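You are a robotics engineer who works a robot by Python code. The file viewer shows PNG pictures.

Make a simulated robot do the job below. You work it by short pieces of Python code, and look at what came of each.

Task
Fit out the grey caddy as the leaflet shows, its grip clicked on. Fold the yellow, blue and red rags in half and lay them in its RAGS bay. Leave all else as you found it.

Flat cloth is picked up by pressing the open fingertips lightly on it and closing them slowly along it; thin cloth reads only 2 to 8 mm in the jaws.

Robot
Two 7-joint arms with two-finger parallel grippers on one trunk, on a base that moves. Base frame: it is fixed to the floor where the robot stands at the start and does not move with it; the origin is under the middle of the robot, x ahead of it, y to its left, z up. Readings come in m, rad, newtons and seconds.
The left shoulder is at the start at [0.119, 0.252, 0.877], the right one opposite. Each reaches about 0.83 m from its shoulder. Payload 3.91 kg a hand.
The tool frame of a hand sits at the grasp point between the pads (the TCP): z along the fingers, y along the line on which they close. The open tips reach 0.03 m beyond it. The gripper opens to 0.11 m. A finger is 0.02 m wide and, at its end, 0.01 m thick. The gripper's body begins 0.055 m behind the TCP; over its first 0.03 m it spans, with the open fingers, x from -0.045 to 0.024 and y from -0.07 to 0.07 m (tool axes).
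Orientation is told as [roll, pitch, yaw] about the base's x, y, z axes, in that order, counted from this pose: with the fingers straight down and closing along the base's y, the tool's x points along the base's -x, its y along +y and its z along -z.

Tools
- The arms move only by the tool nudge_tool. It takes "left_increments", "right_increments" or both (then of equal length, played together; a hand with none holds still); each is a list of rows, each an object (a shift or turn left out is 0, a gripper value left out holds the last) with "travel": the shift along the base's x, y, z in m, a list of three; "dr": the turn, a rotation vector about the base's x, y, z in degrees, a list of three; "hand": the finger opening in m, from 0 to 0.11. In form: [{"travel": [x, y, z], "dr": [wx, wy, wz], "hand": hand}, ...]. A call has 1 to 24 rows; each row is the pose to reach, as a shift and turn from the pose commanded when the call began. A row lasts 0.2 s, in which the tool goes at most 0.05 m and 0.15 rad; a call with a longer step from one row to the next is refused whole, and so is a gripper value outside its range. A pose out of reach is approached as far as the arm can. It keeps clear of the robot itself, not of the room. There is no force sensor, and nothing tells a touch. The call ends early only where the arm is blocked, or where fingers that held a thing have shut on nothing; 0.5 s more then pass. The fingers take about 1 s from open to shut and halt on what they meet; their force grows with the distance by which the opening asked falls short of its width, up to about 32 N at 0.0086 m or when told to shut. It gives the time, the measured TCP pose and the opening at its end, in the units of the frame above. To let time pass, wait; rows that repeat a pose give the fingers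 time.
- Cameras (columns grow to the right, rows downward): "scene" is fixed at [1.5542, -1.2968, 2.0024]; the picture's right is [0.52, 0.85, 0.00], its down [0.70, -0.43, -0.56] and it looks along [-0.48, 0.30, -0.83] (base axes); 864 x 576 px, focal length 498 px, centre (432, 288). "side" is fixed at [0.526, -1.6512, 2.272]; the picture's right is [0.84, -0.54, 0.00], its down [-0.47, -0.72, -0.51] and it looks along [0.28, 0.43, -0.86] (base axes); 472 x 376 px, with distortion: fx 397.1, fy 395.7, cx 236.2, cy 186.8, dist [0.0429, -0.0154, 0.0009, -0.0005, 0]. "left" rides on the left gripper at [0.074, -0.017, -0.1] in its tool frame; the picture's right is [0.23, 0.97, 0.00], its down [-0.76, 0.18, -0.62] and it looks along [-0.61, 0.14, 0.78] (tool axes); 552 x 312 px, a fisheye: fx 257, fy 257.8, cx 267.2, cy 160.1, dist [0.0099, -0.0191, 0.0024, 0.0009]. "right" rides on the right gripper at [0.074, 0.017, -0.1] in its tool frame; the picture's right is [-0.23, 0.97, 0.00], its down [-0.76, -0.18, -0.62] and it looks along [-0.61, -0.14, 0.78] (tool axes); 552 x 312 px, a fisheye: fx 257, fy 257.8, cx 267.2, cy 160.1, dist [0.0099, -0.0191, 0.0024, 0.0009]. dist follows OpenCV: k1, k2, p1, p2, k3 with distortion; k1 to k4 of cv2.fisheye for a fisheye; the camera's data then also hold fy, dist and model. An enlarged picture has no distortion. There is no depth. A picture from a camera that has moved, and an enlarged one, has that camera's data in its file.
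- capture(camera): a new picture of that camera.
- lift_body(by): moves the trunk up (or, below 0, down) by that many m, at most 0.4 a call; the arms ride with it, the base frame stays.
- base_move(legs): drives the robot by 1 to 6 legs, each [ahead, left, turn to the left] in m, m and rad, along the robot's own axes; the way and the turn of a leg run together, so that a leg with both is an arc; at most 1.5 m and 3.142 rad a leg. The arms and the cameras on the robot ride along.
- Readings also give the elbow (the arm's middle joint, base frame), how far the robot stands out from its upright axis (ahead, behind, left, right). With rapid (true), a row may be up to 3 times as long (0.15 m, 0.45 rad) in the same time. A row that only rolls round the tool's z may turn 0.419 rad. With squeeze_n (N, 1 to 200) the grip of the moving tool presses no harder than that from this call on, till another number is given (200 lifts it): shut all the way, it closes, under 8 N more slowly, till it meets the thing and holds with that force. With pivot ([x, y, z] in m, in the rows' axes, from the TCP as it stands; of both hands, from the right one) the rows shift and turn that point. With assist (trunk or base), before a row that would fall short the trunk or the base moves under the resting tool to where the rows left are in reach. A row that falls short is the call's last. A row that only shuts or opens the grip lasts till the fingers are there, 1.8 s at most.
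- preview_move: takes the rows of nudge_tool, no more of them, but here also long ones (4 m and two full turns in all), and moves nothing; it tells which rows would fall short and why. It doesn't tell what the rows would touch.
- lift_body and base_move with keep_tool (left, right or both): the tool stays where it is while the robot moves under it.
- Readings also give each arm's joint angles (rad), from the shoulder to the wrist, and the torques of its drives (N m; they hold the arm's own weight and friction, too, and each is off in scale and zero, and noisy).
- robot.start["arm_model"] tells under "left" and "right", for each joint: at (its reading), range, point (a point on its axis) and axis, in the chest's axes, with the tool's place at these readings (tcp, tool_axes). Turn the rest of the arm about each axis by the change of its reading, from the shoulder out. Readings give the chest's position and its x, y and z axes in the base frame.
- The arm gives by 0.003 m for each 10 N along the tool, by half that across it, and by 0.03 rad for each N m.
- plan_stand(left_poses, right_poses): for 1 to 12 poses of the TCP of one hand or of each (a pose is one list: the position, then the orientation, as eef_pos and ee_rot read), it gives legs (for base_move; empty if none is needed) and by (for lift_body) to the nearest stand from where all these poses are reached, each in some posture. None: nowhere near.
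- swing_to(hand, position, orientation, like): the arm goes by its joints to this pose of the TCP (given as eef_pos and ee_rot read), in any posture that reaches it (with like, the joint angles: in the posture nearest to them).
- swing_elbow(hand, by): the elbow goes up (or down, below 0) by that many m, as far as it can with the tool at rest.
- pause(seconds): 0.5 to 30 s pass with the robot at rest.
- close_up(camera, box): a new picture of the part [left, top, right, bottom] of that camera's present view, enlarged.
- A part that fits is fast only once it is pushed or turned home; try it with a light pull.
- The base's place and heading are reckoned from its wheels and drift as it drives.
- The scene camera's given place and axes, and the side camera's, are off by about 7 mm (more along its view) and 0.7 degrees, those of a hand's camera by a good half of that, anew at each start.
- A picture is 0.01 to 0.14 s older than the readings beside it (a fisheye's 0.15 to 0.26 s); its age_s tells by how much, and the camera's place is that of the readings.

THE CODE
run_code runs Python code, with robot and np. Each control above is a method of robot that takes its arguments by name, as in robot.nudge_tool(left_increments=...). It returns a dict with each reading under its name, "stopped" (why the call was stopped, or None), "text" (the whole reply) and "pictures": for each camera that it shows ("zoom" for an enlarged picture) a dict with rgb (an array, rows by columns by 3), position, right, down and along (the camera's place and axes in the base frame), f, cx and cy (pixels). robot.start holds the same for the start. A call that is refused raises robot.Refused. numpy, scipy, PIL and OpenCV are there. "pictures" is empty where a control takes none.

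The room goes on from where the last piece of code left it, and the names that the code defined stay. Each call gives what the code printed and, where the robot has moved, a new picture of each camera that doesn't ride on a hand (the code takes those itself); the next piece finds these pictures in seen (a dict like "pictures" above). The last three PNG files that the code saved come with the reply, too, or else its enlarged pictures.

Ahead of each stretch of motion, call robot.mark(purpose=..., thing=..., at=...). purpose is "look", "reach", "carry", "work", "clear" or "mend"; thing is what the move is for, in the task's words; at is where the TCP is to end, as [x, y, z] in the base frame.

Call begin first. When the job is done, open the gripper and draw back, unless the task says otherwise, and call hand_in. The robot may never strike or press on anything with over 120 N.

Request:
begin()

```text
The code runs in /workdir/runs/start0.
clock: 0.0
left_eef_pos: [0.4887, 0.0824, 1.0299]
left_ee_rot: [-0.002, -0.002, 0.009]
left_grip_width: 0.11
left_joint angles: [2.951, 0.328, -1.401, 1.381, -0.995, 2.007, -1.894]
left_joint torques: [12.62, 1.89, 5.2, -3.69, 0.14, -0.12, -0.04]
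left_elbow: [0.376, 0.3311, 1.075]
right_eef_pos: [0.4642, -0.3086, 0.9784]
right_ee_rot: [-0.002, 0.005, 0.004]
right_grip_width: 0.11
right_joint angles: [0.454, 2.358, 0.735, 1.751, 2.374, -1.695, 0.639]
right_joint torques: [9.21, 7.38, 4.82, -4.51, -0.02, -0.12, -0.02]
right_elbow: [0.211, -0.4731, 1.1111]
trunk travel left (down, up): [-0.142, 0.372]
robot x, y, heading: [-0.0009, -0.0021, 0.0]
stands out: [0.53, 0.32, 0.4, 0.55]
chest position: [0.1039, 0.0001, 0.8905]
chest axes: [[0.7379, 0.0, -0.6749], [0.0, 1.0, 0.0], [0.6749, 0.0, 0.7379]]
at 0 s; pictures: scene, side
```

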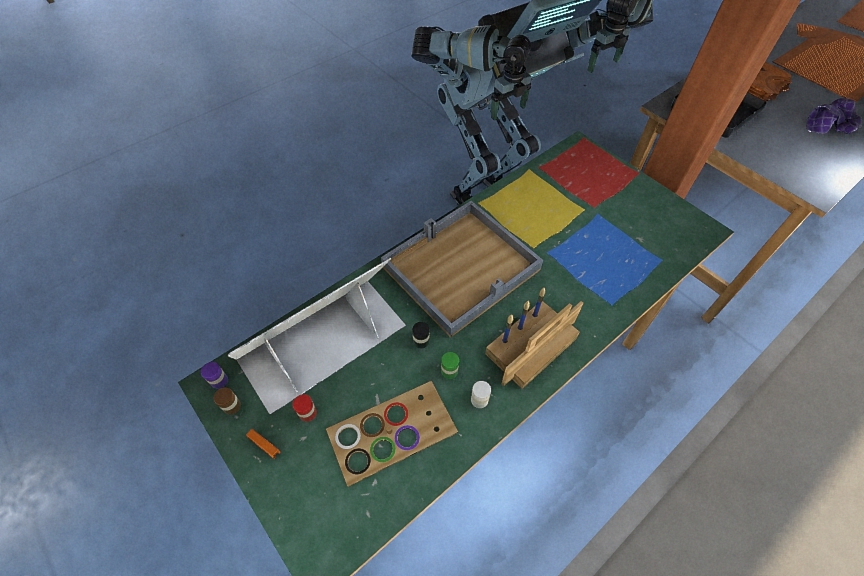

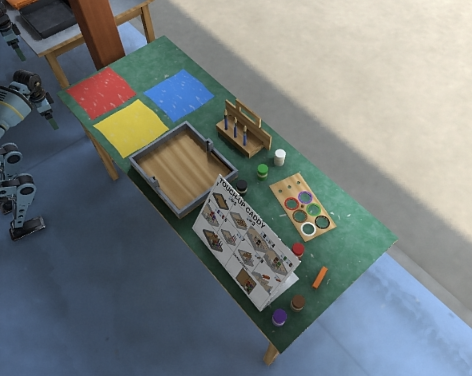

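```python
print(robot.start.keys())
r=robot.close_up(camera="side",box=[185,170,305,315])
print(r['text']); print(r['pictures'].keys()); print({k:v for k,v in r['pictures']['zoom'].items() if k!='rgb'}, r['pictures']['zoom']['rgb'].shape)
print(robot.start['arm_model'])
```

```text
dict_keys(['stopped', 'text', 'clock', 'left_eef_pos', 'left_ee_rot', 'left_grip_width', 'left_joint angles', 'left_joint torques', 'left_elbow', 'right_eef_pos', 'right_ee_rot', 'right_grip_width', 'right_joint angles', 'right_joint torques', 'right_elbow', 'trunk travel left (down, up)', 'robot x, y, heading', 'stands out', 'chest position', 'chest axes', 'pictures', 'arm_model'])
2.60 times; it has an f, cx and cy of its own
dict_keys(['zoom'])
{'position': array([ 0.526 , -1.6512,  2.272 ]), 'right': array([ 0.8403, -0.5421,  0.    ]), 'down': array([-0.4669, -0.7238, -0.508 ]), 'along': array([ 0.2754,  0.4269, -0.8614]), 'f': 1031.6, 'cx': 213.1, 'cy': 43.7, 'age_s': 0.085} (376, 472, 3)
{'left': {'at': [2.95048, 0.32742, -1.4022, 1.38073, -0.99536, 2.00643, -1.89421], 'range': [[-1.15192, 2.96706], [-0.40143, 2.56563], [-2.56563, 2.56563], [0.03491, 2.51327], [-2.86234, 2.86234], [-2.00713, 2.00713], [-3.00197, 3.00197]], 'point': [[0.02, 0.182, 0.0], [0.02, 0.252, 0.0], [0.038, 0.2841, 0.0928], [0.0767, 0.331, 0.3197], [0.0758, 0.2616, 0.3955], [0.0615, 0.0828, 0.5026], [0.0986, 0.0827, 0.4621]], 'axis': [[0.0, -1.0, 0.0], [-0.9818, 0.0, 0.1899], [-0.1798, -0.3216, -0.9297], [0.9781, -0.159, -0.1342], [0.0688, 0.8559, -0.5125], [0.697, 0.3263, 0.6385], [-0.6761, 0.0025, 0.7368]], 'slides': [False, False, False, False, False, False, False], 'tcp': [0.1899, 0.0824, 0.3626], 'tool_axes': [[-0.7368, -0.009, -0.676], [-0.0049, 1.0, -0.008], [0.6761, -0.0025, -0.7368]]}, 'right': {'at': [0.45448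, 2.35811, 0.73531, 1.75126, 2.37365, -1.69541, 0.63897], 'range': [[-1.15192, 2.96706], [-0.40143, 2.56563], [-2.56563, 2.56563], [0.03491, 2.51327], [-2.86234, 2.86234], [-2.00713, 2.00713], [-3.00197, 3.00197]], 'point': [[0.02, -0.182, 0.0], [0.02, -0.252, 0.0], [-0.0111, -0.3225, 0.0636], [-0.0698, -0.4726, 0.2344], [-0.0266, -0.4325, 0.3186], [0.0792, -0.3084, 0.4491], [0.1161, -0.3084, 0.4082]], 'axis': [[0.0, -1.0, 0.0], [-0.8985, 0.0, -0.439], [-0.3111, -0.7057, 0.6366], [-0.8325, 0.5255, 0.1758], [0.5069, 0.5942, 0.6245], [0.4434, -0.801, 0.4022], [0.6705, -0.0015, -0.742]], 'slides': [False, False, False, False, False, False, False], 'tcp': [0.2066, -0.3086, 0.3081], 'tool_axes': [[-0.742, -0.0029, -0.6704], [-0.0011, 1.0, -0.003], [0.6705, -0.0015, -0.742]]}}
at 0 s; pictures: 002_zoom.png
```

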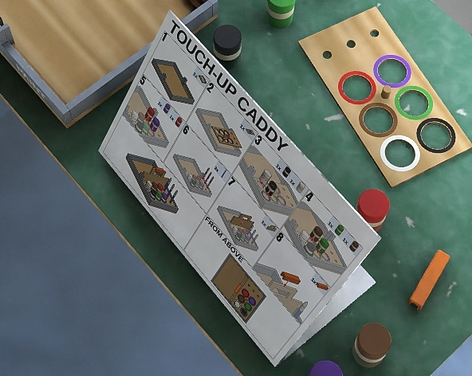

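```python
import cv2, numpy as np
from PIL import Image
def save(a,n): Image.fromarray(np.ascontiguousarray(a)).save(n)
def ray(p,u,v):
    if 'dist' in p and p.get('dist') is not None:
        K=np.array([[p['f'],0,p['cx']],[0,p.get('fy',p['f']),p['cy']],[0,0,1.]])
        pts=np.array([[[u,v]]],float)
        if 'fish' in str(p.get('model','')): xy=cv2.fisheye.undistortPoints(pts,K,np.array(p['dist'],float))[0,0]
        else: xy=cv2.undistortPoints(pts,K,np.array(p['dist'],float))[0,0]
    else: xy=((u-p['cx'])/p['f'],(v-p['cy'])/p['f'])
    d=np.array(p['along'])+xy[0]*np.array(p['right'])+xy[1]*np.array(p['down'])
    return np.array(p['position']),d/np.linalg.norm(d)
def proj(p,P):
    P=np.atleast_2d(np.array(P,float))-np.array(p['position'])
    c=np.stack([P@p['right'],P@p['down'],P@p['along']],-1)
    K=np.array([[p['f'],0,p['cx']],[0,p.get('fy',p['f']),p['cy']],[0,0,1.]])
    if 'dist' in p and p.get('dist') is not None:
        if 'fish' in str(p.get('model','')):
            r=np.hypot(c[:,0],c[:,1]);th=np.arctan2(r,c[:,2]);k=p['dist']
            td=th*(1+k[0]*th**2+k[1]*th**4+k[2]*th**6+k[3]*th**8)
            s=td/np.maximum(r,1e-9)
            return np.stack([K[0,0]*c[:,0]*s+K[0,2],K[1,1]*c[:,1]*s+K[1,2]],-1)
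        k=p['dist'];x=c[:,0]/c[:,2];y=c[:,1]/c[:,2];r2=x*x+y*y
        rad=1+k[0]*r2+k[1]*r2**2+k[4]*r2**3
        xd=x*rad+2*k[2]*x*y+k[3]*(r2+2*x*x);yd=y*rad+k[2]*(r2+2*y*y)+2*k[3]*x*y
        return np.stack([K[0,0]*xd+K[0,2],K[1,1]*yd+K[1,2]],-1)
    return np.stack([K[0,0]*c[:,0]/c[:,2]+K[0,2],K[1,1]*c[:,1]/c[:,2]+K[1,2]],-1)
def onz(p,u,v,z):
    o,d=ray(p,u,v);return o+d*(z-o[2])/d[2]
def tri(*obs):
    A=np.zeros((3,3));b=np.zeros(3);R=[]
    for p,u,v in obs:
        o,d=ray(p,u,v);M=np.eye(3)-np.outer(d,d);A+=M;b+=M@o;R.append((o,M))
    X=np.linalg.solve(A,b);return X,[round(float(np.linalg.norm(M@(X-o))),4) for o,M in R]
np.set_printoptions(precision=4,suppress=True)
S0=robot.start['pictures']
print({k:v for k,v in S0['side'].items() if k!='rgb'})
z0=r['pictures']['zoom']
# corners of leaflet in z0
crn=np.array([[170,10],[380,238],[277,366],[99,151]],float)
W,H=1500,1000
Hm=cv2.getPerspectiveTransform(np.float32([[0,0],[W,0],[W,H],[0,H]]),np.float32(crn))
gx,gy=np.meshgrid(np.arange(W),np.arange(H))
q=np.stack([gx,gy,np.ones_like(gx)],-1)@Hm.T;q=q[...,:2]/q[...,2:]
D=z0['along']+((q[...,0]-z0['cx'])/z0['f'])[...,None]*z0['right']+((q[...,1]-z0['cy'])/z0['f'])[...,None]*z0['down']
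Pw=(z0['position']+D).reshape(-1,3)
acc=np.zeros((H,W,3));wt=np.zeros((H,W,1))
for x in (185,210,235):
  for y in (170,195,220,245,260):
    z=robot.close_up(camera="side",box=[x,y,x+72,y+58])['pictures']['zoom']
    uv=proj(z,Pw).reshape(H,W,2).astype(np.float32)
    im=cv2.remap(z['rgb'],uv[...,0],uv[...,1],cv2.INTER_CUBIC)
    m=((uv[...,0]>2)&(uv[...,0]<469)&(uv[...,1]>2)&(uv[...,1]<373))[...,None]
    acc+=im*m;wt+=m
print(z['f'])
leaf=(acc/np.maximum(wt,1)).clip(0,255).astype(np.uint8)
save(leaf,'leaf.png')
```

```text
{'position': array([ 0.526 , -1.6512,  2.272 ]), 'right': array([ 0.8403, -0.5421,  0.    ]), 'down': array([-0.4669, -0.7238, -0.508 ]), 'along': array([ 0.2754,  0.4269, -0.8614]), 'f': 397.1, 'cx': 236.2, 'cy': 186.8, 'fy': 395.7, 'dist': array([ 0.0429, -0.0154,  0.0009, -0.0005,  0.    ]), 'model': 'radial', 'age_s': 0.085}
2588.3
at 0 s; pictures: leaf.png
```

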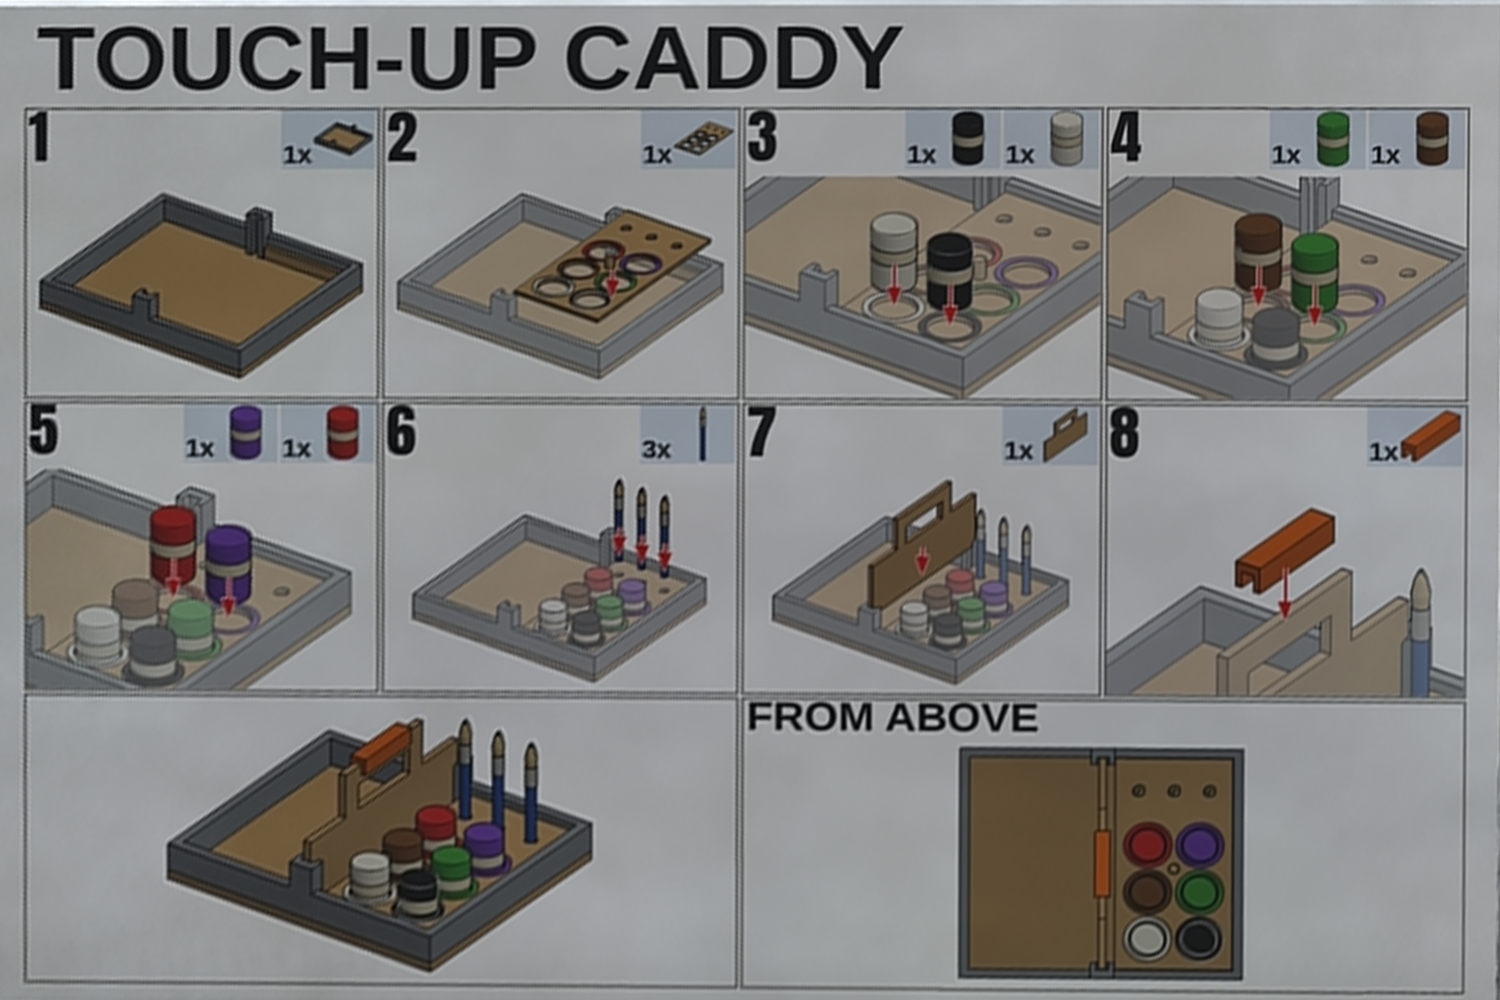

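```python
Z={}
def cu(cam,box,name):
    z=robot.close_up(camera=cam,box=box)['pictures']['zoom'];Z[name]=z;save(z['rgb'],name+'.png');return z
cu('scene',[370,195,565,345],'sc_caddy')
cu('scene',[460,280,604,400],'sc_stand')
cu('scene',[310,370,480,495],'sc_ins')
for k in Z: print(k,Z[k]['rgb'].shape,Z[k]['f'])
```

```text
sc_caddy (576, 864, 3) 1914.2
sc_stand (576, 864, 3) 2392.7
sc_ins (576, 864, 3) 2297.0
at 0 s; pictures: sc_caddy.png, sc_stand.png, sc_ins.png
```

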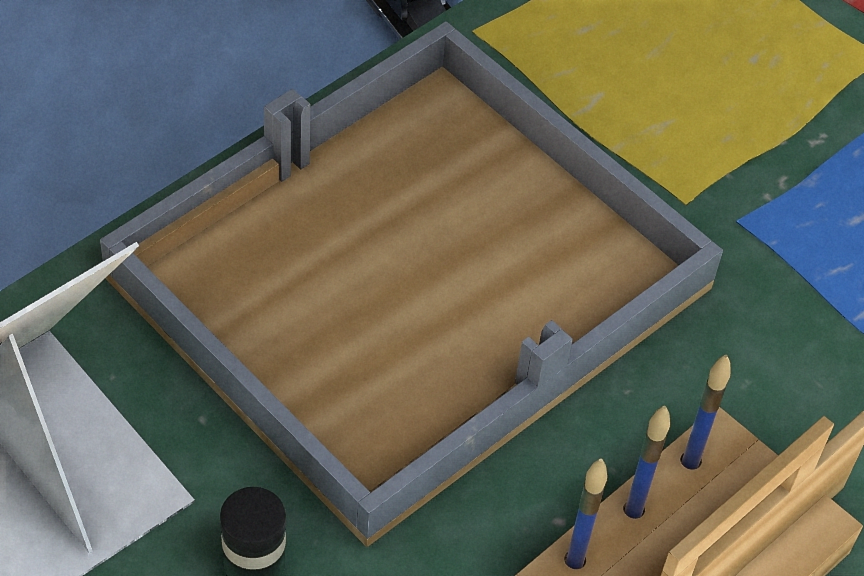

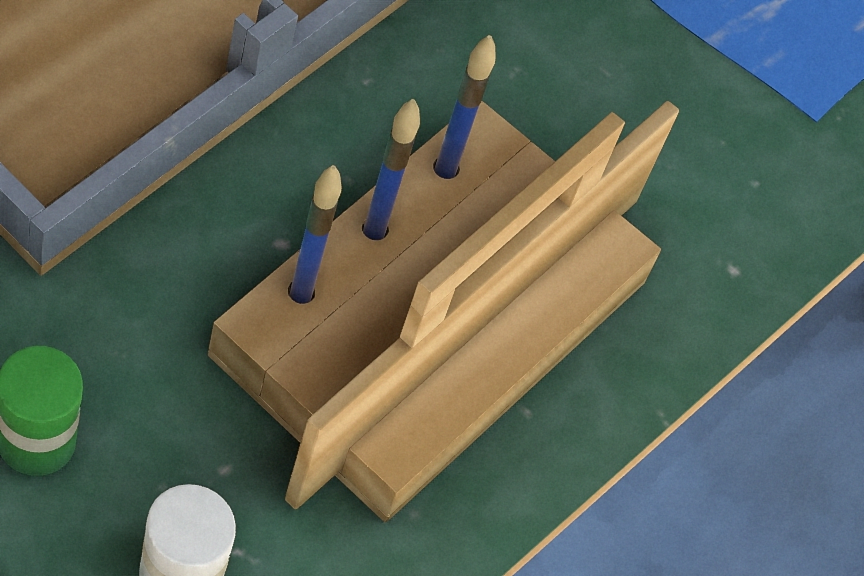

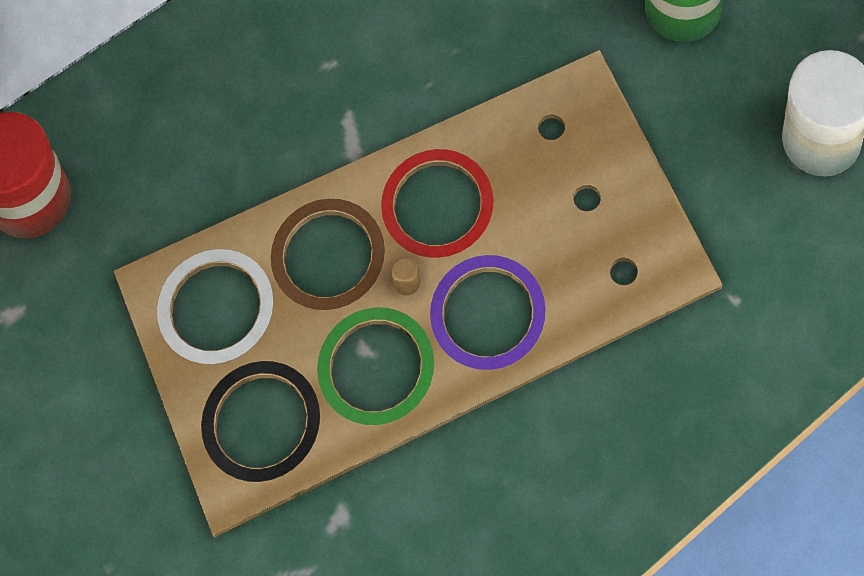

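```python
cu('side',[122,115,242,220],'sd_caddy')
cu('side',[205,90,295,170],'sd_stand')
cu('side',[255,165,350,250],'sd_ins')
```

```text
at 0 s; pictures: sd_caddy.png, sd_stand.png, sd_ins.png
```

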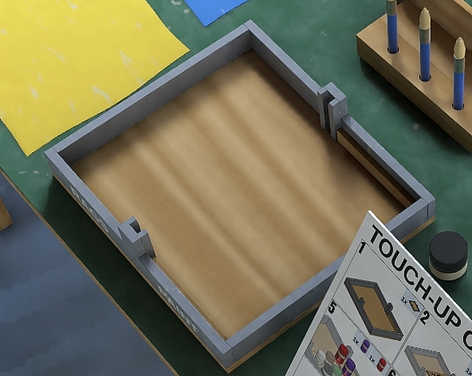

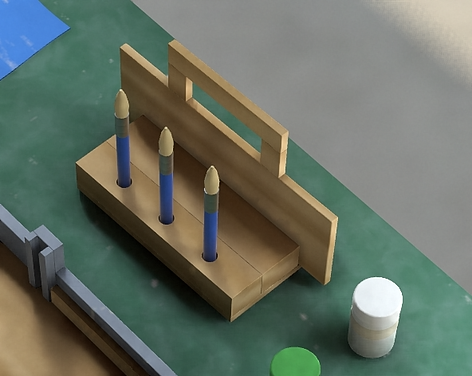

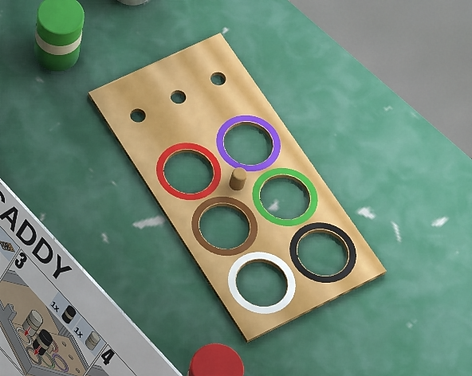

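```python
cu('side',[122,150,192,220],'sd_label')
cu('scene',[190,345,334,475],'sc_grip')
cu('side',[255,230,345,330],'sd_grip')
def T(n,a,b,k1,k2): 
    X,e=tri((Z[k1],*a),(Z[k2],*b));print(n,X,e);return X
T('cad near-left top',(447,22),(45,152),'sc_caddy','sd_caddy')
T('cad far-left top',(722,249),(251,20),'sc_caddy','sd_caddy')
T('cad far-right top',(369,515),(436,198),'sc_caddy','sd_caddy')
T('cad near-right top',(101,240),(222,357),'sc_caddy','sd_caddy')
T('cad far-right bot',(367,546),(435,222),'sc_caddy','sd_caddy')
T('cad floor far-left',(443,68),(70,165),'sc_caddy','sd_caddy')
for n,a,b in [('ins c1',(600,50),(89,93)),('ins c2',(722,285),(221,33)),('ins c3',(213,534),(386,270)),('ins c4',(114,271),(249,339)),('knob',(405,268),(238,173))]: T(n,a,b,'sc_ins','sd_ins')
for n,a,b in [('b1 tip',(490,36),(121,89)),('b2 tip',(412,99),(166,127)),('b3 tip',(334,166),(212,165)),('b1 hole',(447,168),(124,182)),('b2 hole',(376,229),(167,219)),('b3 hole',(302,293),(210,256)),('hand top L',(619,117),(173,41)),('hand top R',(424,286),(285,132)),('div top L',(673,105),(124,45)),('div top R',(314,422),(334,217)),('div bot R',(295,508),(327,284))]: T(n,a,b,'sc_stand','sd_stand')
```

```text
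cad near-left top [ 0.6681 -0.5967  0.8677] [0.012, 0.012]
cad far-left top [ 0.9731 -0.5554  0.8716] [0.0119, 0.0119]
cad far-right top [ 1.0262 -0.9048  0.8697] [0.0109, 0.0109]
cad near-right top [ 0.7163 -0.9465  0.8618] [0.0097, 0.0097]
cad far-right bot [ 1.0242 -0.9044  0.82  ] [0.0094, 0.0094]
cad floor far-left [ 0.6883 -0.6115  0.8409] [0.0131, 0.0131]
ins c1 [ 1.108  -1.0168  0.8273] [0.009, 0.009]
ins c2 [ 1.2538 -1.0324  0.8311] [0.0089, 0.0089]
ins c3 [ 1.2264 -1.3122  0.8288] [0.0073, 0.0073]
ins c4 [ 1.0815 -1.2982  0.8277] [0.0076, 0.0076]
knob [ 1.1658 -1.1696  0.8483] [0.0088, 0.0088]
b1 tip [ 1.1037 -0.6853  0.9922] [0.0119, 0.0119]
b2 tip [ 1.1138 -0.7441  0.9929] [0.0115, 0.0115]
b3 tip [ 1.1249 -0.8015  0.9925] [0.0113, 0.0113]
b1 hole [ 1.1038 -0.6853  0.8614] [0.0117, 0.0117]
b2 hole [ 1.1147 -0.7439  0.8614] [0.0109, 0.0109]
b3 hole [ 1.1253 -0.8021  0.8612] [0.011, 0.011]
hand top L [ 1.1756 -0.6596  0.9892] [0.0116, 0.0116]
hand top R [ 1.2009 -0.804   0.9902] [0.0114, 0.0114]
div top L [ 1.1631 -0.5932  0.9305] [0.0122, 0.0122]
div top R [ 1.2128 -0.8698  0.9327] [0.011, 0.011]
div bot R [ 1.2148 -0.8683  0.8284] [0.0101, 0.0101]
at 0 s; pictures: sd_label.png, sc_grip.png, sd_grip.png
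```

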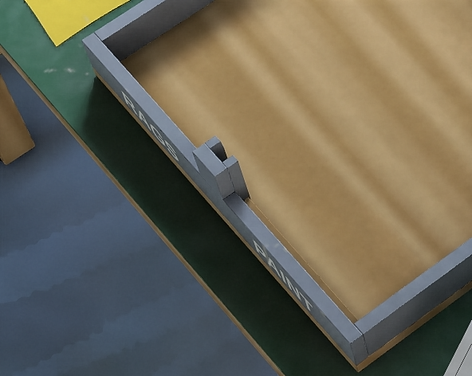

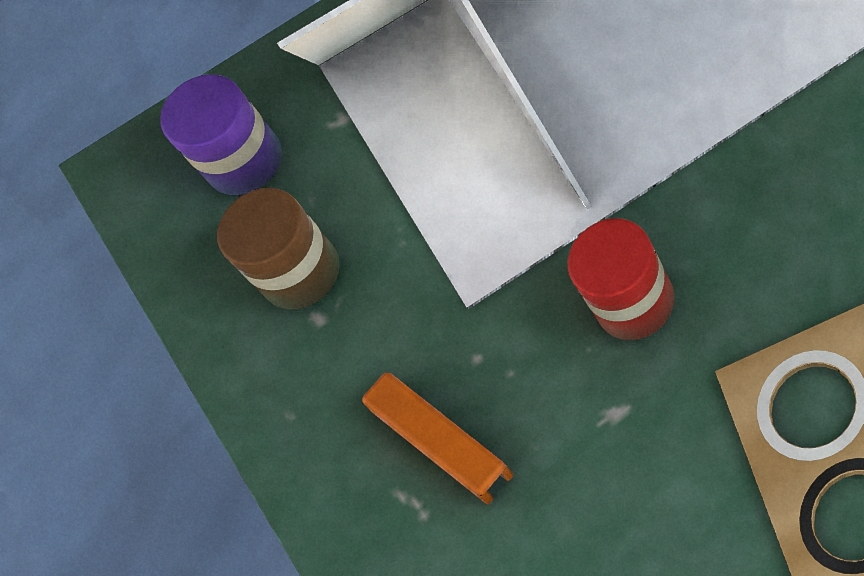

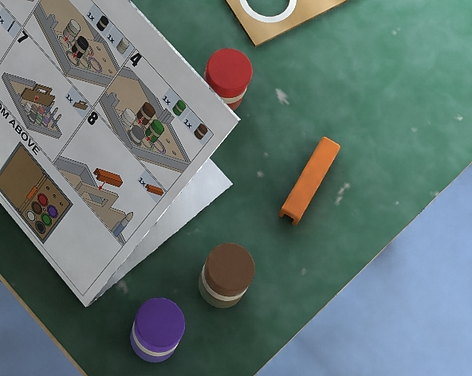

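```python
L0=robot.capture(camera='left')['pictures']['left'];R0=robot.capture(camera='right')['pictures']['right']
print({k:v for k,v in L0.items() if k!='rgb'})
save(np.vstack([L0['rgb'],R0['rgb']]),'hands.png')
def ortho(p,x0,x1,y0,y1,z,res=0.002,grid=0.1,rot=0,c=(0,0)):
    # image up = +x, left = +y
    xs=np.arange(x1,x0,-res);ys=np.arange(y1,y0,-res)
    Y,X=np.meshgrid(ys,xs)
    cs,sn=np.cos(rot),np.sin(rot)
    P=np.stack([c[0]+cs*X-sn*Y,c[1]+sn*X+cs*Y,np.full_like(X,z)],-1).reshape(-1,3)
    uv=proj(p,P).reshape(*X.shape,2).astype(np.float32)
    im=cv2.remap(p['rgb'],uv[...,0],uv[...,1],cv2.INTER_CUBIC)
    if grid:
        o=im.copy()
        for x in np.arange(np.ceil(x0/grid)*grid,x1,grid):
            v=int(round((x1-x)/res));cv2.line(o,(0,v),(im.shape[1],v),(255,255,255),1);cv2.putText(im,'%.2f'%x,(2,v-2),0,0.4,(255,255,0),1);cv2.putText(o,'%.2f'%x,(2,v-2),0,0.4,(255,255,0),1)
        for y in np.arange(np.ceil(y0/grid)*grid,y1,grid):
            u=int(round((y1-y)/res));cv2.line(o,(u,0),(u,im.shape[0]),(255,255,255),1);cv2.putText(im,'%.2f'%y,(u+2,12),0,0.4,(255,255,0),1);cv2.putText(o,'%.2f'%y,(u+2,12),0,0.4,(255,255,0),1)
        im=cv2.addWeighted(im,0.7,o,0.3,0)
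    return im
save(np.vstack([ortho(S0['scene'],0.4,1.55,-1.8,0.4,0.82),ortho(S0['side'],0.4,1.55,-1.8,0.4,0.82)]),'map.png')
cu('scene',[400,0,680,190],'sc_robot')
```

```text
{'position': array([0.4153, 0.0653, 1.1297]), 'right': array([-0.2356,  0.9719, -0.0028]), 'down': array([0.7591, 0.1858, 0.6239]), 'along': array([ 0.6068,  0.1449, -0.7815]), 'f': 257.0, 'cx': 267.2, 'cy': 160.1, 'fy': 257.8, 'dist': array([ 0.0099, -0.0191,  0.0024,  0.0009]), 'model': 'fisheye', 'age_s': 0.189}
at 0 s; pictures: hands.png, map.png, sc_robot.png
```

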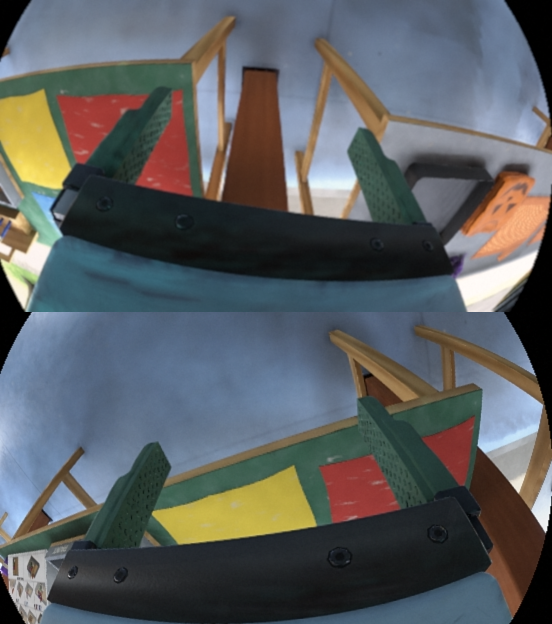

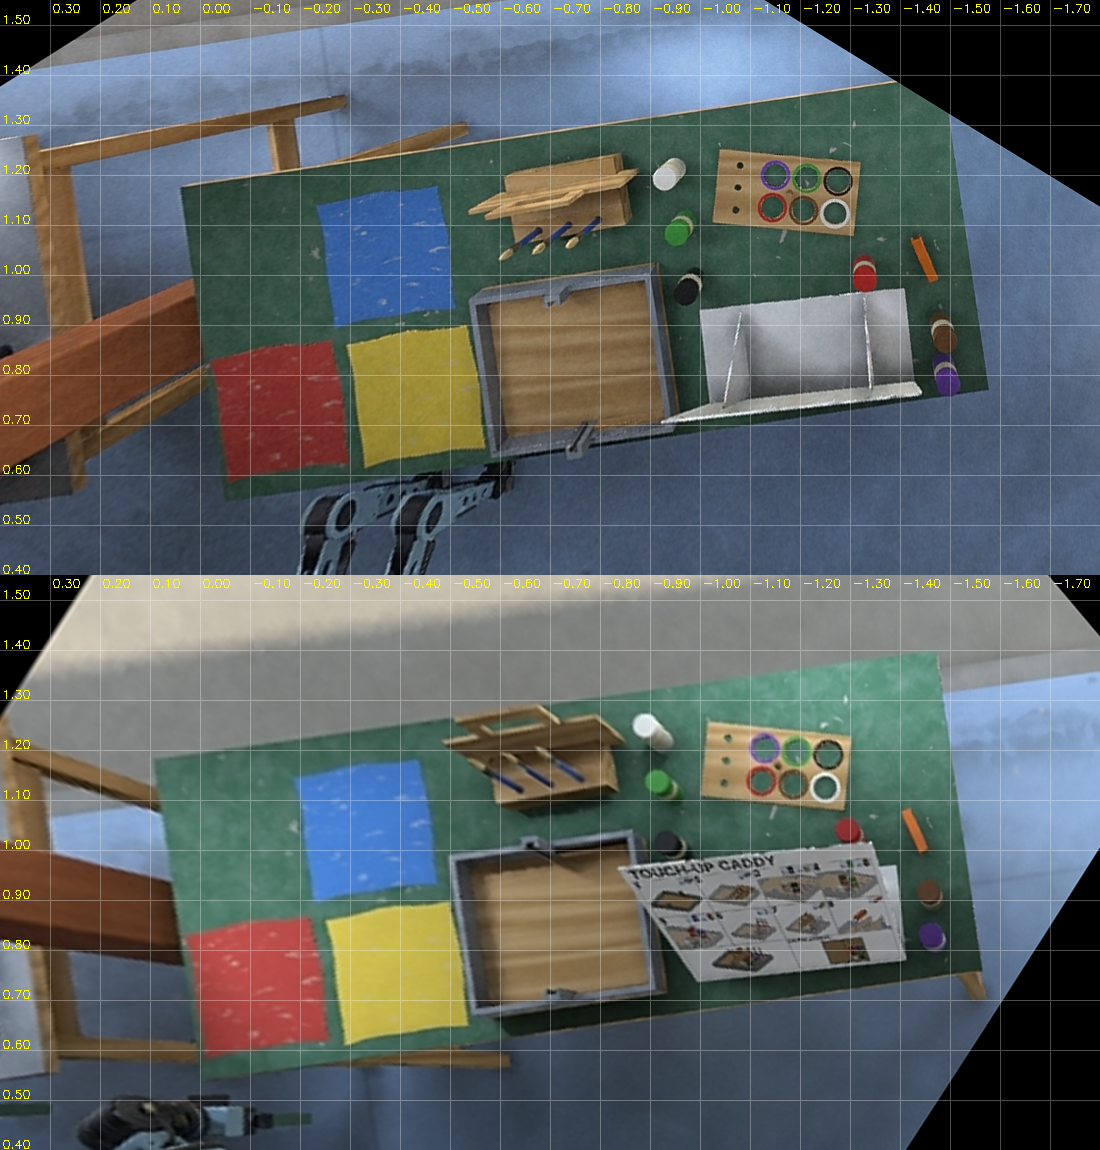

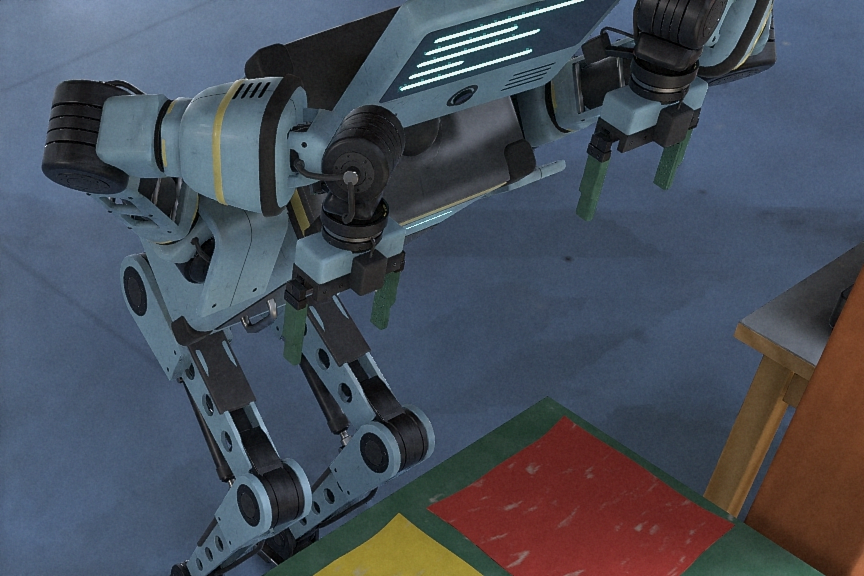

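```python
def mk(p,pts,col=(255,0,255),r=3,im=None):
    im=p['rgb'].copy() if im is None else im
    for u,v in proj(p,pts): 
        if abs(u)<1e4 and abs(v)<1e4: cv2.circle(im,(int(round(u*16)),int(round(v*16))),r*16,col,1,cv2.LINE_AA,4)
    return im
from scipy.spatial.transform import Rotation as Rot
R00=np.diag([-1.,1,-1])
def toolR(rpy): return Rot.from_euler('xyz',rpy).as_matrix()@R00
def rpy_of(R): return Rot.from_matrix(R@R00.T).as_euler('xyz')
def tips(st,h):
    R=toolR(st[h+'_ee_rot']);p=np.array(st[h+'_eef_pos']);w=st[h+'_grip_width']/2
    return np.array([p+R@[x,s*(w+t),0.03] for s in(-1,1) for t in (0,0.01) for x in(-.01,.01)])
st=robot.start
a=cu('scene',[460,65,568,137],'sc_rh');b=cu('scene',[555,20,663,92],'sc_lh');c=cu('side',[0,20,110,130],'sd_h')
save(mk(a,tips(st,'right')),'sc_rh.png');save(mk(b,tips(st,'left')),'sc_lh.png')
save(cv2.resize(mk(c,np.vstack([tips(st,'left'),tips(st,'right')]),r=1),None,fx=2,fy=2,interpolation=cv2.INTER_CUBIC),'sd_h.png')
print(proj(a,tips(st,'right')),proj(b,tips(st,'left')),proj(c,np.vstack([tips(st,'left'),tips(st,'right')]))*2)
```

```text
[[323.0766 425.965 ]
 [294.8435 400.1679]
 [303.6868 433.9333]
 [275.5134 408.0445]
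 [531.8467 340.1707]
 [502.9958 315.3495]
 [550.4245 332.5361]
 [521.521  307.8008]] [[342.9944 416.7303]
 [311.2252 394.2344]
 [325.7293 423.8302]
 [294.0002 401.2557]
 [528.9988 340.2407]
 [496.8173 318.5822]
 [545.5605 333.4301]
 [513.3442 311.8454]] [[214.691  298.152 ]
 [184.9722 309.9597]
 [219.6898 307.0605]
 [189.9158 318.9238]
 [161.2234 202.8639]
 [132.0984 214.0854]
 [156.4966 194.44  ]
 [127.4245 205.6104]
 [417.0997 756.3341]
 [385.6035 770.3278]
 [422.9233 767.136 ]
 [391.366  781.2021]
 [354.9472 641.0521]
 [324.11   654.2846]
 [349.4648 630.8833]
 [318.6863 644.0497]]
at 0 s; pictures: sc_rh.png, sc_lh.png, sd_h.png
```

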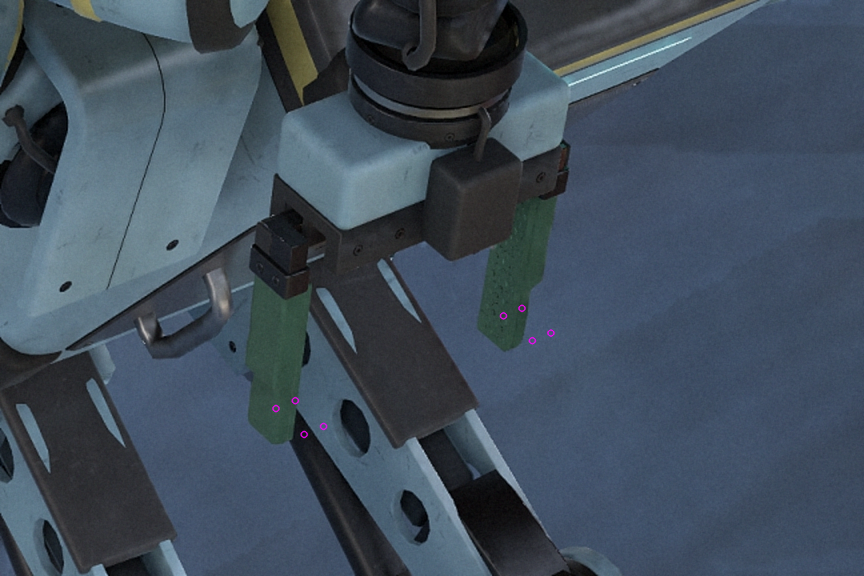

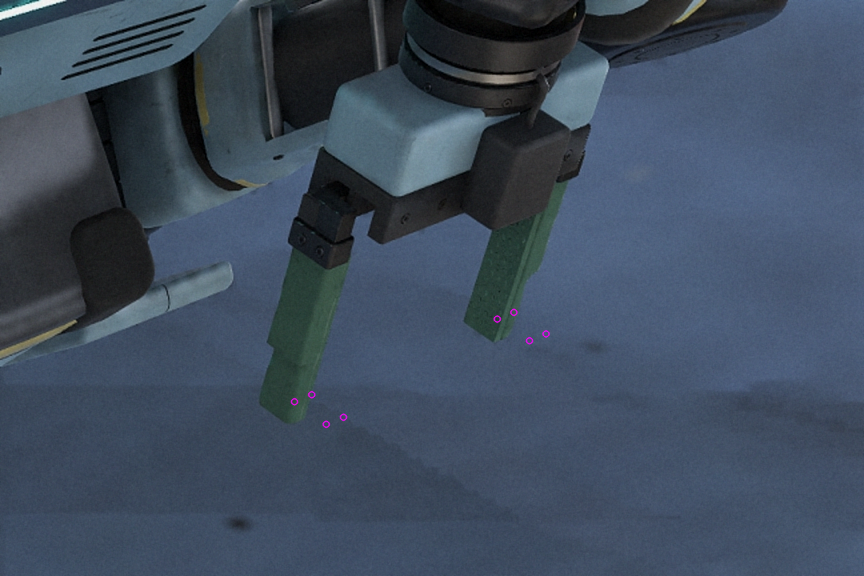

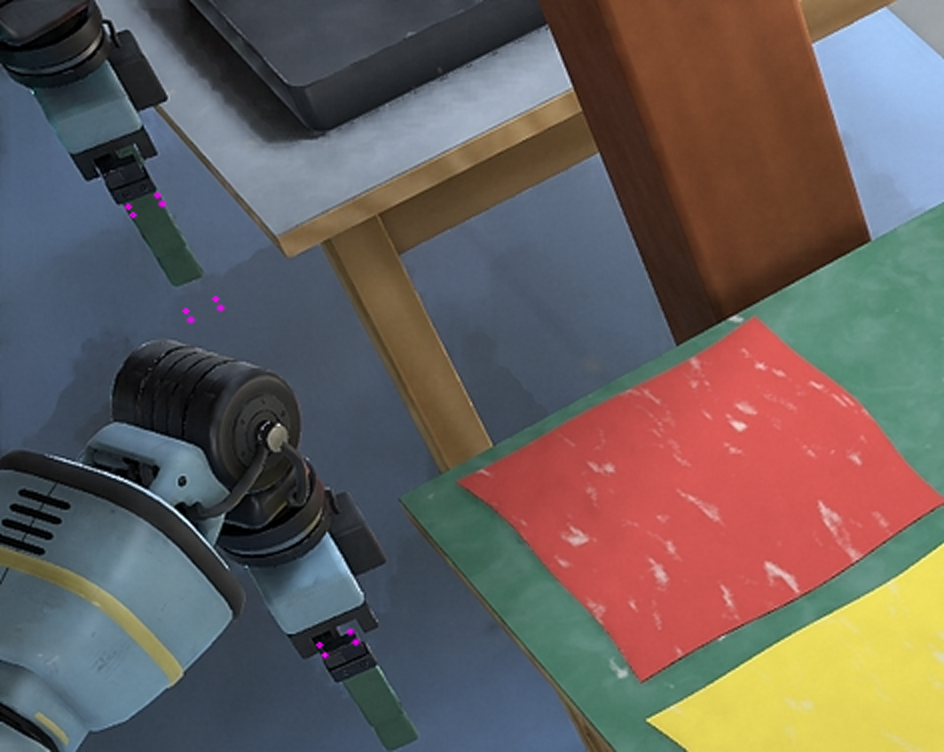

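```python
cu('scene',[470,120,740,310],'sc_rags')
c=cu('side',[52,28,222,165],'sd_rags');save(cv2.resize(c['rgb'],None,fx=2,fy=2,interpolation=cv2.INTER_CUBIC),'sd_rags.png')
cu('scene',[215,245,475,425],'sc_leaf')
```

```text
at 0 s; pictures: sc_rags.png, sd_rags.png, sc_leaf.png
```

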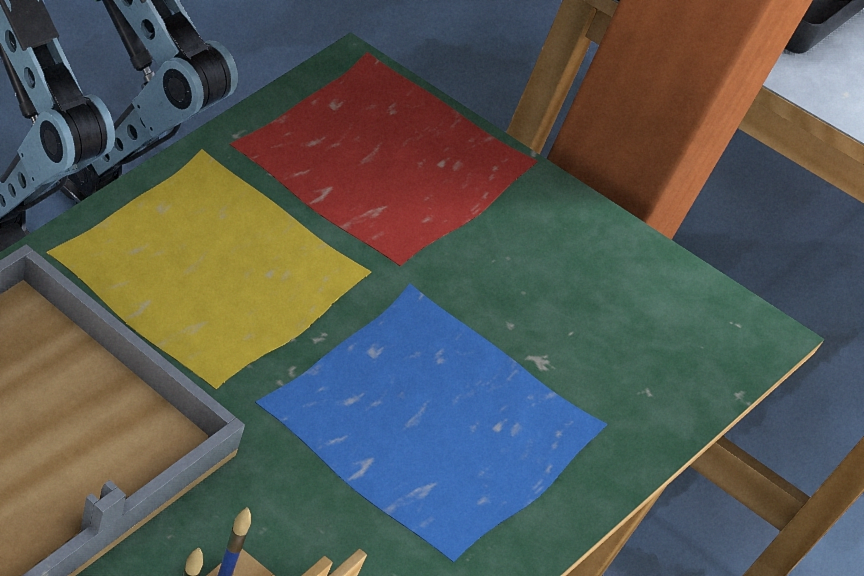

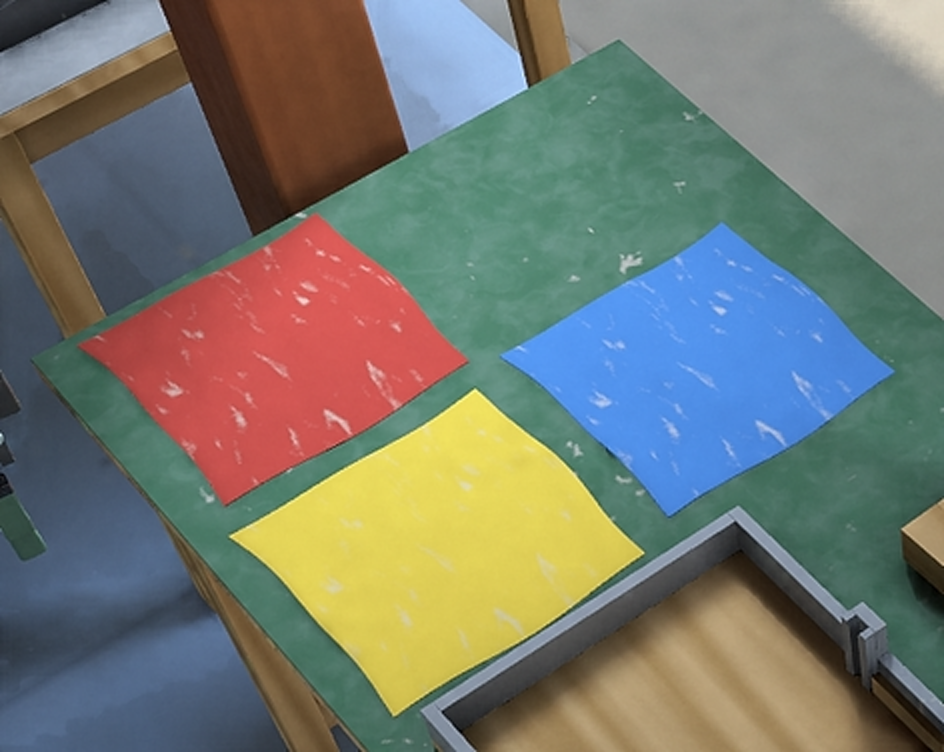

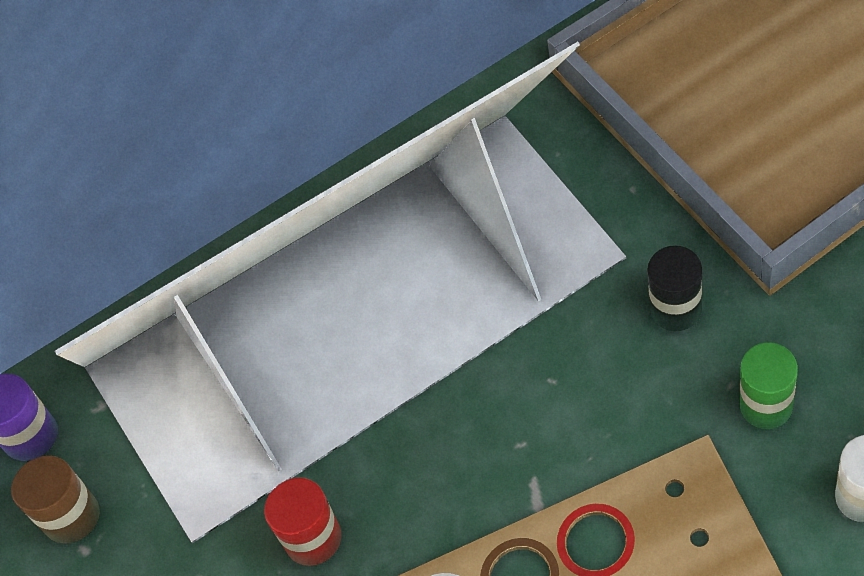

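```python
from scipy.optimize import least_squares
Z['z0']=z0
C=[]  # name, (k1,uv),(k2,uv), group
def add(n,k1,a,k2,b,g=None): C.append((n,k1,a,k2,b,g))
h=lambda u,v:((u-0.5)/2,(v-0.5)/2)
for n,a,b in [('cNL',(447,22),(45,152)),('cFL',(722,249),(251,20)),('cFR',(369,515),(436,198)),('cNR',(101,240),(222,357))]: add(n,'sc_caddy',a,'sd_caddy',b,'cad')
add('cFRb','sc_caddy',(367,546),'sd_caddy',(435,222),'tab')
for n,a,b in [('i1',(600,50),(89,93)),('i2',(722,285),(221,33)),('i3',(213,534),(386,270)),('i4',(114,271),(249,339)),('ih1',(551.5,127),(138,115.5)),('ih2',(587,198),(178,97)),('ih3',(623.5,271),(218.5,78.5)),('hred',(437,203),(188,171)),('hpur',(488,312),(248.5,143)),('hbrn',(328,253),(224.5,226)),('hgrn',(376,366),(285,197)),('hwht',(215,306),(261,282)),('hblk',(261,421),(323,252))]: add(n,'sc_ins',a,'sd_ins',b,'ins')
add('knob','sc_ins',(405,268),'sd_ins',(238,173))
for n,a,b,g in [('b1t',(490,36),(121,89),'bt'),('b2t',(412,99),(166,127),'bt'),('b3t',(334,166),(212,165),'bt'),('b1h',(447,168),(124,182),'bh'),('b2h',(376,229),(167,219),'bh'),('b3h',(302,293),(210,256),'bh'),('hL',(619,117),(173,41),'hd'),('hR',(424,286),(285,132),'hd'),('dL',(673,105),(124,45),'dv'),('dR',(314,422),(334,217),'dv'),('dRb',(295,508),(327,284),None)]: add(n,'sc_stand',a,'sd_stand',b,g)
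for n,a,b,g in [('tNL',(351,33),(32,359),'tab'),('tFL',(823,340),(618,39),'tab'),('rNL',(368,52),(78,344),'rag'),('rFL',(536,160),(316,213),'rag'),('rFR',(401,265),(469,361),'rag'),('rNR',(230,144),(225,504),'rag'),('yNL',(202,149),(229,536),'rag'),('yFL',(371,271),(475,389),'rag'),('yFR',(217,388),(644,552),'rag'),('yNR',(47,252),(394,716),'rag'),('bNL',(410,283),(500,356),'rag'),('bFL',(607,424),(723,222),'rag'),('bFR',(455,561),(894,372),'rag'),('bNR',(255,402),(669,516),'rag')]: add(n,'sc_rags',a,'sd_rags',h(*b),g)
add('lTL','sc_leaf',(577,43),'z0',(170,10),'lt');add('lTR','sc_leaf',(55,352),'z0',(380,238),'lt')
add('lbase','sc_grip',(468,307),'sd_grip',(232,184))
for n,a,b in [('purple',(203,112),(159,321)),('brown',(260,227),(229,266)),('red',(611,257),(229,69))]: add(n,'sc_grip',a,'sd_grip',b,'pot')
add('white','sc_stand',(191,524),'sd_stand',(378,298),'pot');add('green','sc_stand',(40,382),'sd_ins',(60,15),'pot');add('black','sc_caddy',(253,515),'sd_caddy',(448.5,248),'pot')
add('gA','sc_grip',(374,388),'sd_grip',(289,212),'grip');add('gB','sc_grip',(492,479),'sd_grip',(331,141),'grip')
tr,tl=tips(st,'right'),tips(st,'left')
K=[('sc_rh',(277,445),tr[2]),('sc_rh',(248,423),tr[3]),('sc_rh',(506,352),tr[4]),('sc_rh',(477,328),tr[5]),('sc_lh',(291,425),tl[2]),('sc_lh',(259,404),tl[3]),('sc_lh',(497,343),tl[4]),('sc_lh',(465,322),tl[5]),('sd_h',h(203,276),tl[2]),('sd_h',h(176,287),tl[3]),('sd_h',h(417,738),tr[2]),('sd_h',h(387,750),tr[3])]
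def corr(p,x):
    q=dict(p);R=Rot.from_rotvec(x[3:6]).as_matrix()
    q['position']=np.array(p['position'])+x[:3]
    for k in('right','down','along'):q[k]=R@np.array(p[k])
    return q
cam=lambda k:0 if k.startswith('sc') else 1
X0=np.array([tri((Z[k1],*a),(Z[k2],*b))[0] for n,k1,a,k2,b,g in C]);names=[c[0] for c in C]
def res(x):
    cx=x[:12].reshape(2,6);ho=x[12:18].reshape(2,3);X=x[18:].reshape(-1,3);r=[]
    ZZ={k:corr(Z[k],cx[cam(k)]) for k in Z}
    for (n,k1,a,k2,b,g),P in zip(C,X):
        r+=list((proj(ZZ[k1],P)[0]-a)/1.2)+list((proj(ZZ[k2],P)[0]-b)/0.9)
    for i,(k,a,P) in enumerate(K): r+=list((proj(ZZ[k],P+ho[int(P[1]>0)])[0]-a)/2.5)
    for g in set(c[5] for c in C)-{None}:
        zz=X[[c[5]==g for c in C],2];r+=list((zz-zz.mean())/0.001)
    for a_,b_ in [('b1t','b1h'),('b2t','b2h'),('b3t','b3h'),('cFR','cFRb')]: r+=list((X[names.index(a_)]-X[names.index(b_)])[:2]/0.0015)
    r+=list(cx[:,:3].ravel()/0.007)+list(cx[:,3:].ravel()/0.009)+list(ho.ravel()/0.0025)
    return np.array(r)
s=least_squares(res,np.r_[np.zeros(18),X0.ravel()],loss='soft_l1',x_scale=0.01)
CX=s.x[:12].reshape(2,6);print(CX,s.x[12:18],s.cost)
PT=dict(zip(names,s.x[18:].reshape(-1,3)))
rr=res(s.x)
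for i,n in enumerate(names): print(n,PT[n],np.abs(rr[4*i:4*i+4]).max().round(1))
```

```text
[[-0.0004  0.0023  0.0031  0.0016 -0.0007 -0.0053]
 [ 0.0037  0.0005 -0.0073 -0.0072  0.0067 -0.0004]] [ 0.0013 -0.0003 -0.001  -0.0019 -0.0001  0.0014] 22.143980302694413
cNL [ 0.6619 -0.5882  0.848 ] 0.5
cFL [ 0.9695 -0.5453  0.8481] 0.8
cFR [ 1.0213 -0.9002  0.8479] 0.7
cNR [ 0.7103 -0.9434  0.8474] 1.9
cFRb [ 1.0199 -0.8997  0.7976] 1.5
i1 [ 1.1038 -1.0138  0.8056] 1.1
i2 [ 1.2513 -1.0293  0.8058] 0.3
i3 [ 1.2222 -1.3136  0.8061] 0.3
i4 [ 1.0756 -1.2989  0.8067] 1.1
ih1 [ 1.1284 -1.0603  0.8057] 0.4
ih2 [ 1.1729 -1.0648  0.8056] 0.3
ih3 [ 1.2176 -1.0695  0.8059] 0.2
hred [ 1.1327 -1.1348  0.8058] 0.4
hpur [ 1.1984 -1.1415  0.8058] 0.1
hbrn [ 1.1262 -1.1981  0.8059] 0.4
hgrn [ 1.192  -1.205   0.8057] 0.3
hwht [ 1.1199 -1.2615  0.8059] 0.3
hblk [ 1.1856 -1.2683  0.806 ] 0.2
knob [ 1.1616 -1.1689  0.8263] 0.5
b1t [ 1.1013 -0.678   0.9719] 0.3
b2t [ 1.1112 -0.7374  0.9722] 0.4
b3t [ 1.1221 -0.7958  0.9721] 0.6
b1h [ 1.1012 -0.6775  0.8378] 0.2
b2h [ 1.1117 -0.7369  0.8379] 0.5
b3h [ 1.1223 -0.7958  0.8377] 0.1
hL [ 1.1741 -0.6517  0.9676] 0.3
hR [ 1.1989 -0.7978  0.9679] 1.2
dL [ 1.1617 -0.5843  0.9078] 0.3
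dR [ 1.2105 -0.8643  0.9084] 1.5
dRb [ 1.2125 -0.8625  0.8025] 0.3
tNL [ 0.5361 -0.0121  0.7974] 0.1
tFL [1.1764 0.0776 0.7973] 0.8
rNL [ 0.5771 -0.0216  0.8008] 0.1
rFL [0.8234 0.014  0.8009] 0.4
rFR [ 0.8641 -0.2304  0.8006] 0.4
rNR [ 0.6161 -0.2671  0.8008] 0.5
yNL [ 0.6057 -0.3004  0.8007] 0.1
yFL [ 0.8538 -0.264   0.8007] 0.1
yFR [ 0.8936 -0.5076  0.8007] 0.3
yNR [ 0.6453 -0.546   0.8007] 0.3
bNL [ 0.8895 -0.2405  0.8007] 0.2
bFL [ 1.1379 -0.2036  0.8009] 0.3
bFR [ 1.1772 -0.4481  0.8005] 0.6
bNR [ 0.9289 -0.4861  0.8009] 0.8
lTL [ 0.8828 -0.9916  1.0647] 0.1
lTR [ 0.9258 -1.4063  1.0647] 0.2
lbase [ 0.9661 -1.4016  0.8015] 0.7
purple [ 0.8141 -1.4789  0.8694] 0.5
brown [ 0.8972 -1.474   0.8695] 0.5
red [ 1.0136 -1.3198  0.8695] 0.4
white [ 1.2109 -0.9364  0.8697] 0.5
green [ 1.1042 -0.9579  0.8696] 0.5
black [ 0.9897 -0.9751  0.8695] 0.1
gA [ 0.9909 -1.4592  0.8198] 1.6
gB [ 1.0704 -1.424   0.8194] 0.2
at 0 s; pictures: none, as the robot has not moved
```

```python
def fix(p,camname): return corr(p,CX[0 if camname=='scene' else 1])
def zoom_at(camname,P,name=None,k=6,up=None):
    base=fix(S0[camname],camname);u,v=proj(base,P)[0];Hh,Ww=base['rgb'].shape[:2]
    w,hh=Ww/k/2,Hh/k/2
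    u=np.clip(u,w,Ww-w);v=np.clip(v,hh,Hh-hh)
    z=fix(robot.close_up(camera=camname,box=[int(round(u-w)),int(round(v-hh)),int(round(u+w)),int(round(v+hh))])['pictures']['zoom'],camname)
    if camname=='side' and up is None: up=2
    if up: z=upscale(z,up)
    if name: save(z['rgb'],name+'.png');V[name]=z
    return z
def upscale(z,up):
    z=dict(z);z['rgb']=cv2.resize(z['rgb'],None,fx=up,fy=up,interpolation=cv2.INTER_CUBIC);z['f']*=up;z['cx']=(z['cx']+.5)*up-.5;z['cy']=(z['cy']+.5)*up-.5
    if 'fy' in z: z['fy']*=up
    return z
def crop(z,P,w,hh,up):
    u,v=proj(z,P)[0];u=int(round(u-w/2));v=int(round(v-hh/2));Hh,Ww=z['rgb'].shape[:2]
    u=int(np.clip(u,0,Ww-w));v=int(np.clip(v,0,Hh-hh))
    q=dict(z);q['rgb']=z['rgb'][v:v+hh,u:u+w];q['cx']=z['cx']-u;q['cy']=z['cy']-v
    return upscale(q,up) if up!=1 else q
V={}
CC=np.mean([PT[k] for k in('cNL','cFL','cFR','cNR')],0);CC[2]=0;TH=np.radians(8.1)
def Rz(a): return Rot.from_rotvec([0,0,a]).as_matrix()
def cw(p): return CC+np.array(p,float)@Rz(TH).T
def wc(p): return (np.array(p,float)-CC)@Rz(TH)
print(CC);[print(k,wc(PT[k])) for k in PT if k[0]=='c']
a=zoom_at('scene',cw([-0.15,-0.09,0.84]));V['a']=crop(a,cw([-0.15,-0.085,0.845]),480,400,2);save(V['a']['rgb'],'a.png')
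b=zoom_at('scene',cw([0.15,-0.09,0.84]));V['b']=crop(b,cw([0.15,-0.085,0.845]),480,400,2);save(V['b']['rgb'],'b.png')
c=zoom_at('side',cw([0.15,-0.09,0.84]),up=1);V['c']=crop(c,cw([0.15,-0.085,0.845]),320,280,3);save(V['c']['rgb'],'c.png')
```

```text
[ 0.8407 -0.7443  0.    ]
cNL [-0.1551  0.1797  0.848 ]
cFL [0.1555 0.1788 0.8481]
cFR [ 0.1568 -0.1798  0.8479]
cNR [-0.1572 -0.1787  0.8474]
cFRb [ 0.1555 -0.1792  0.7976]
at 0 s; pictures: a.png, b.png, c.png
```

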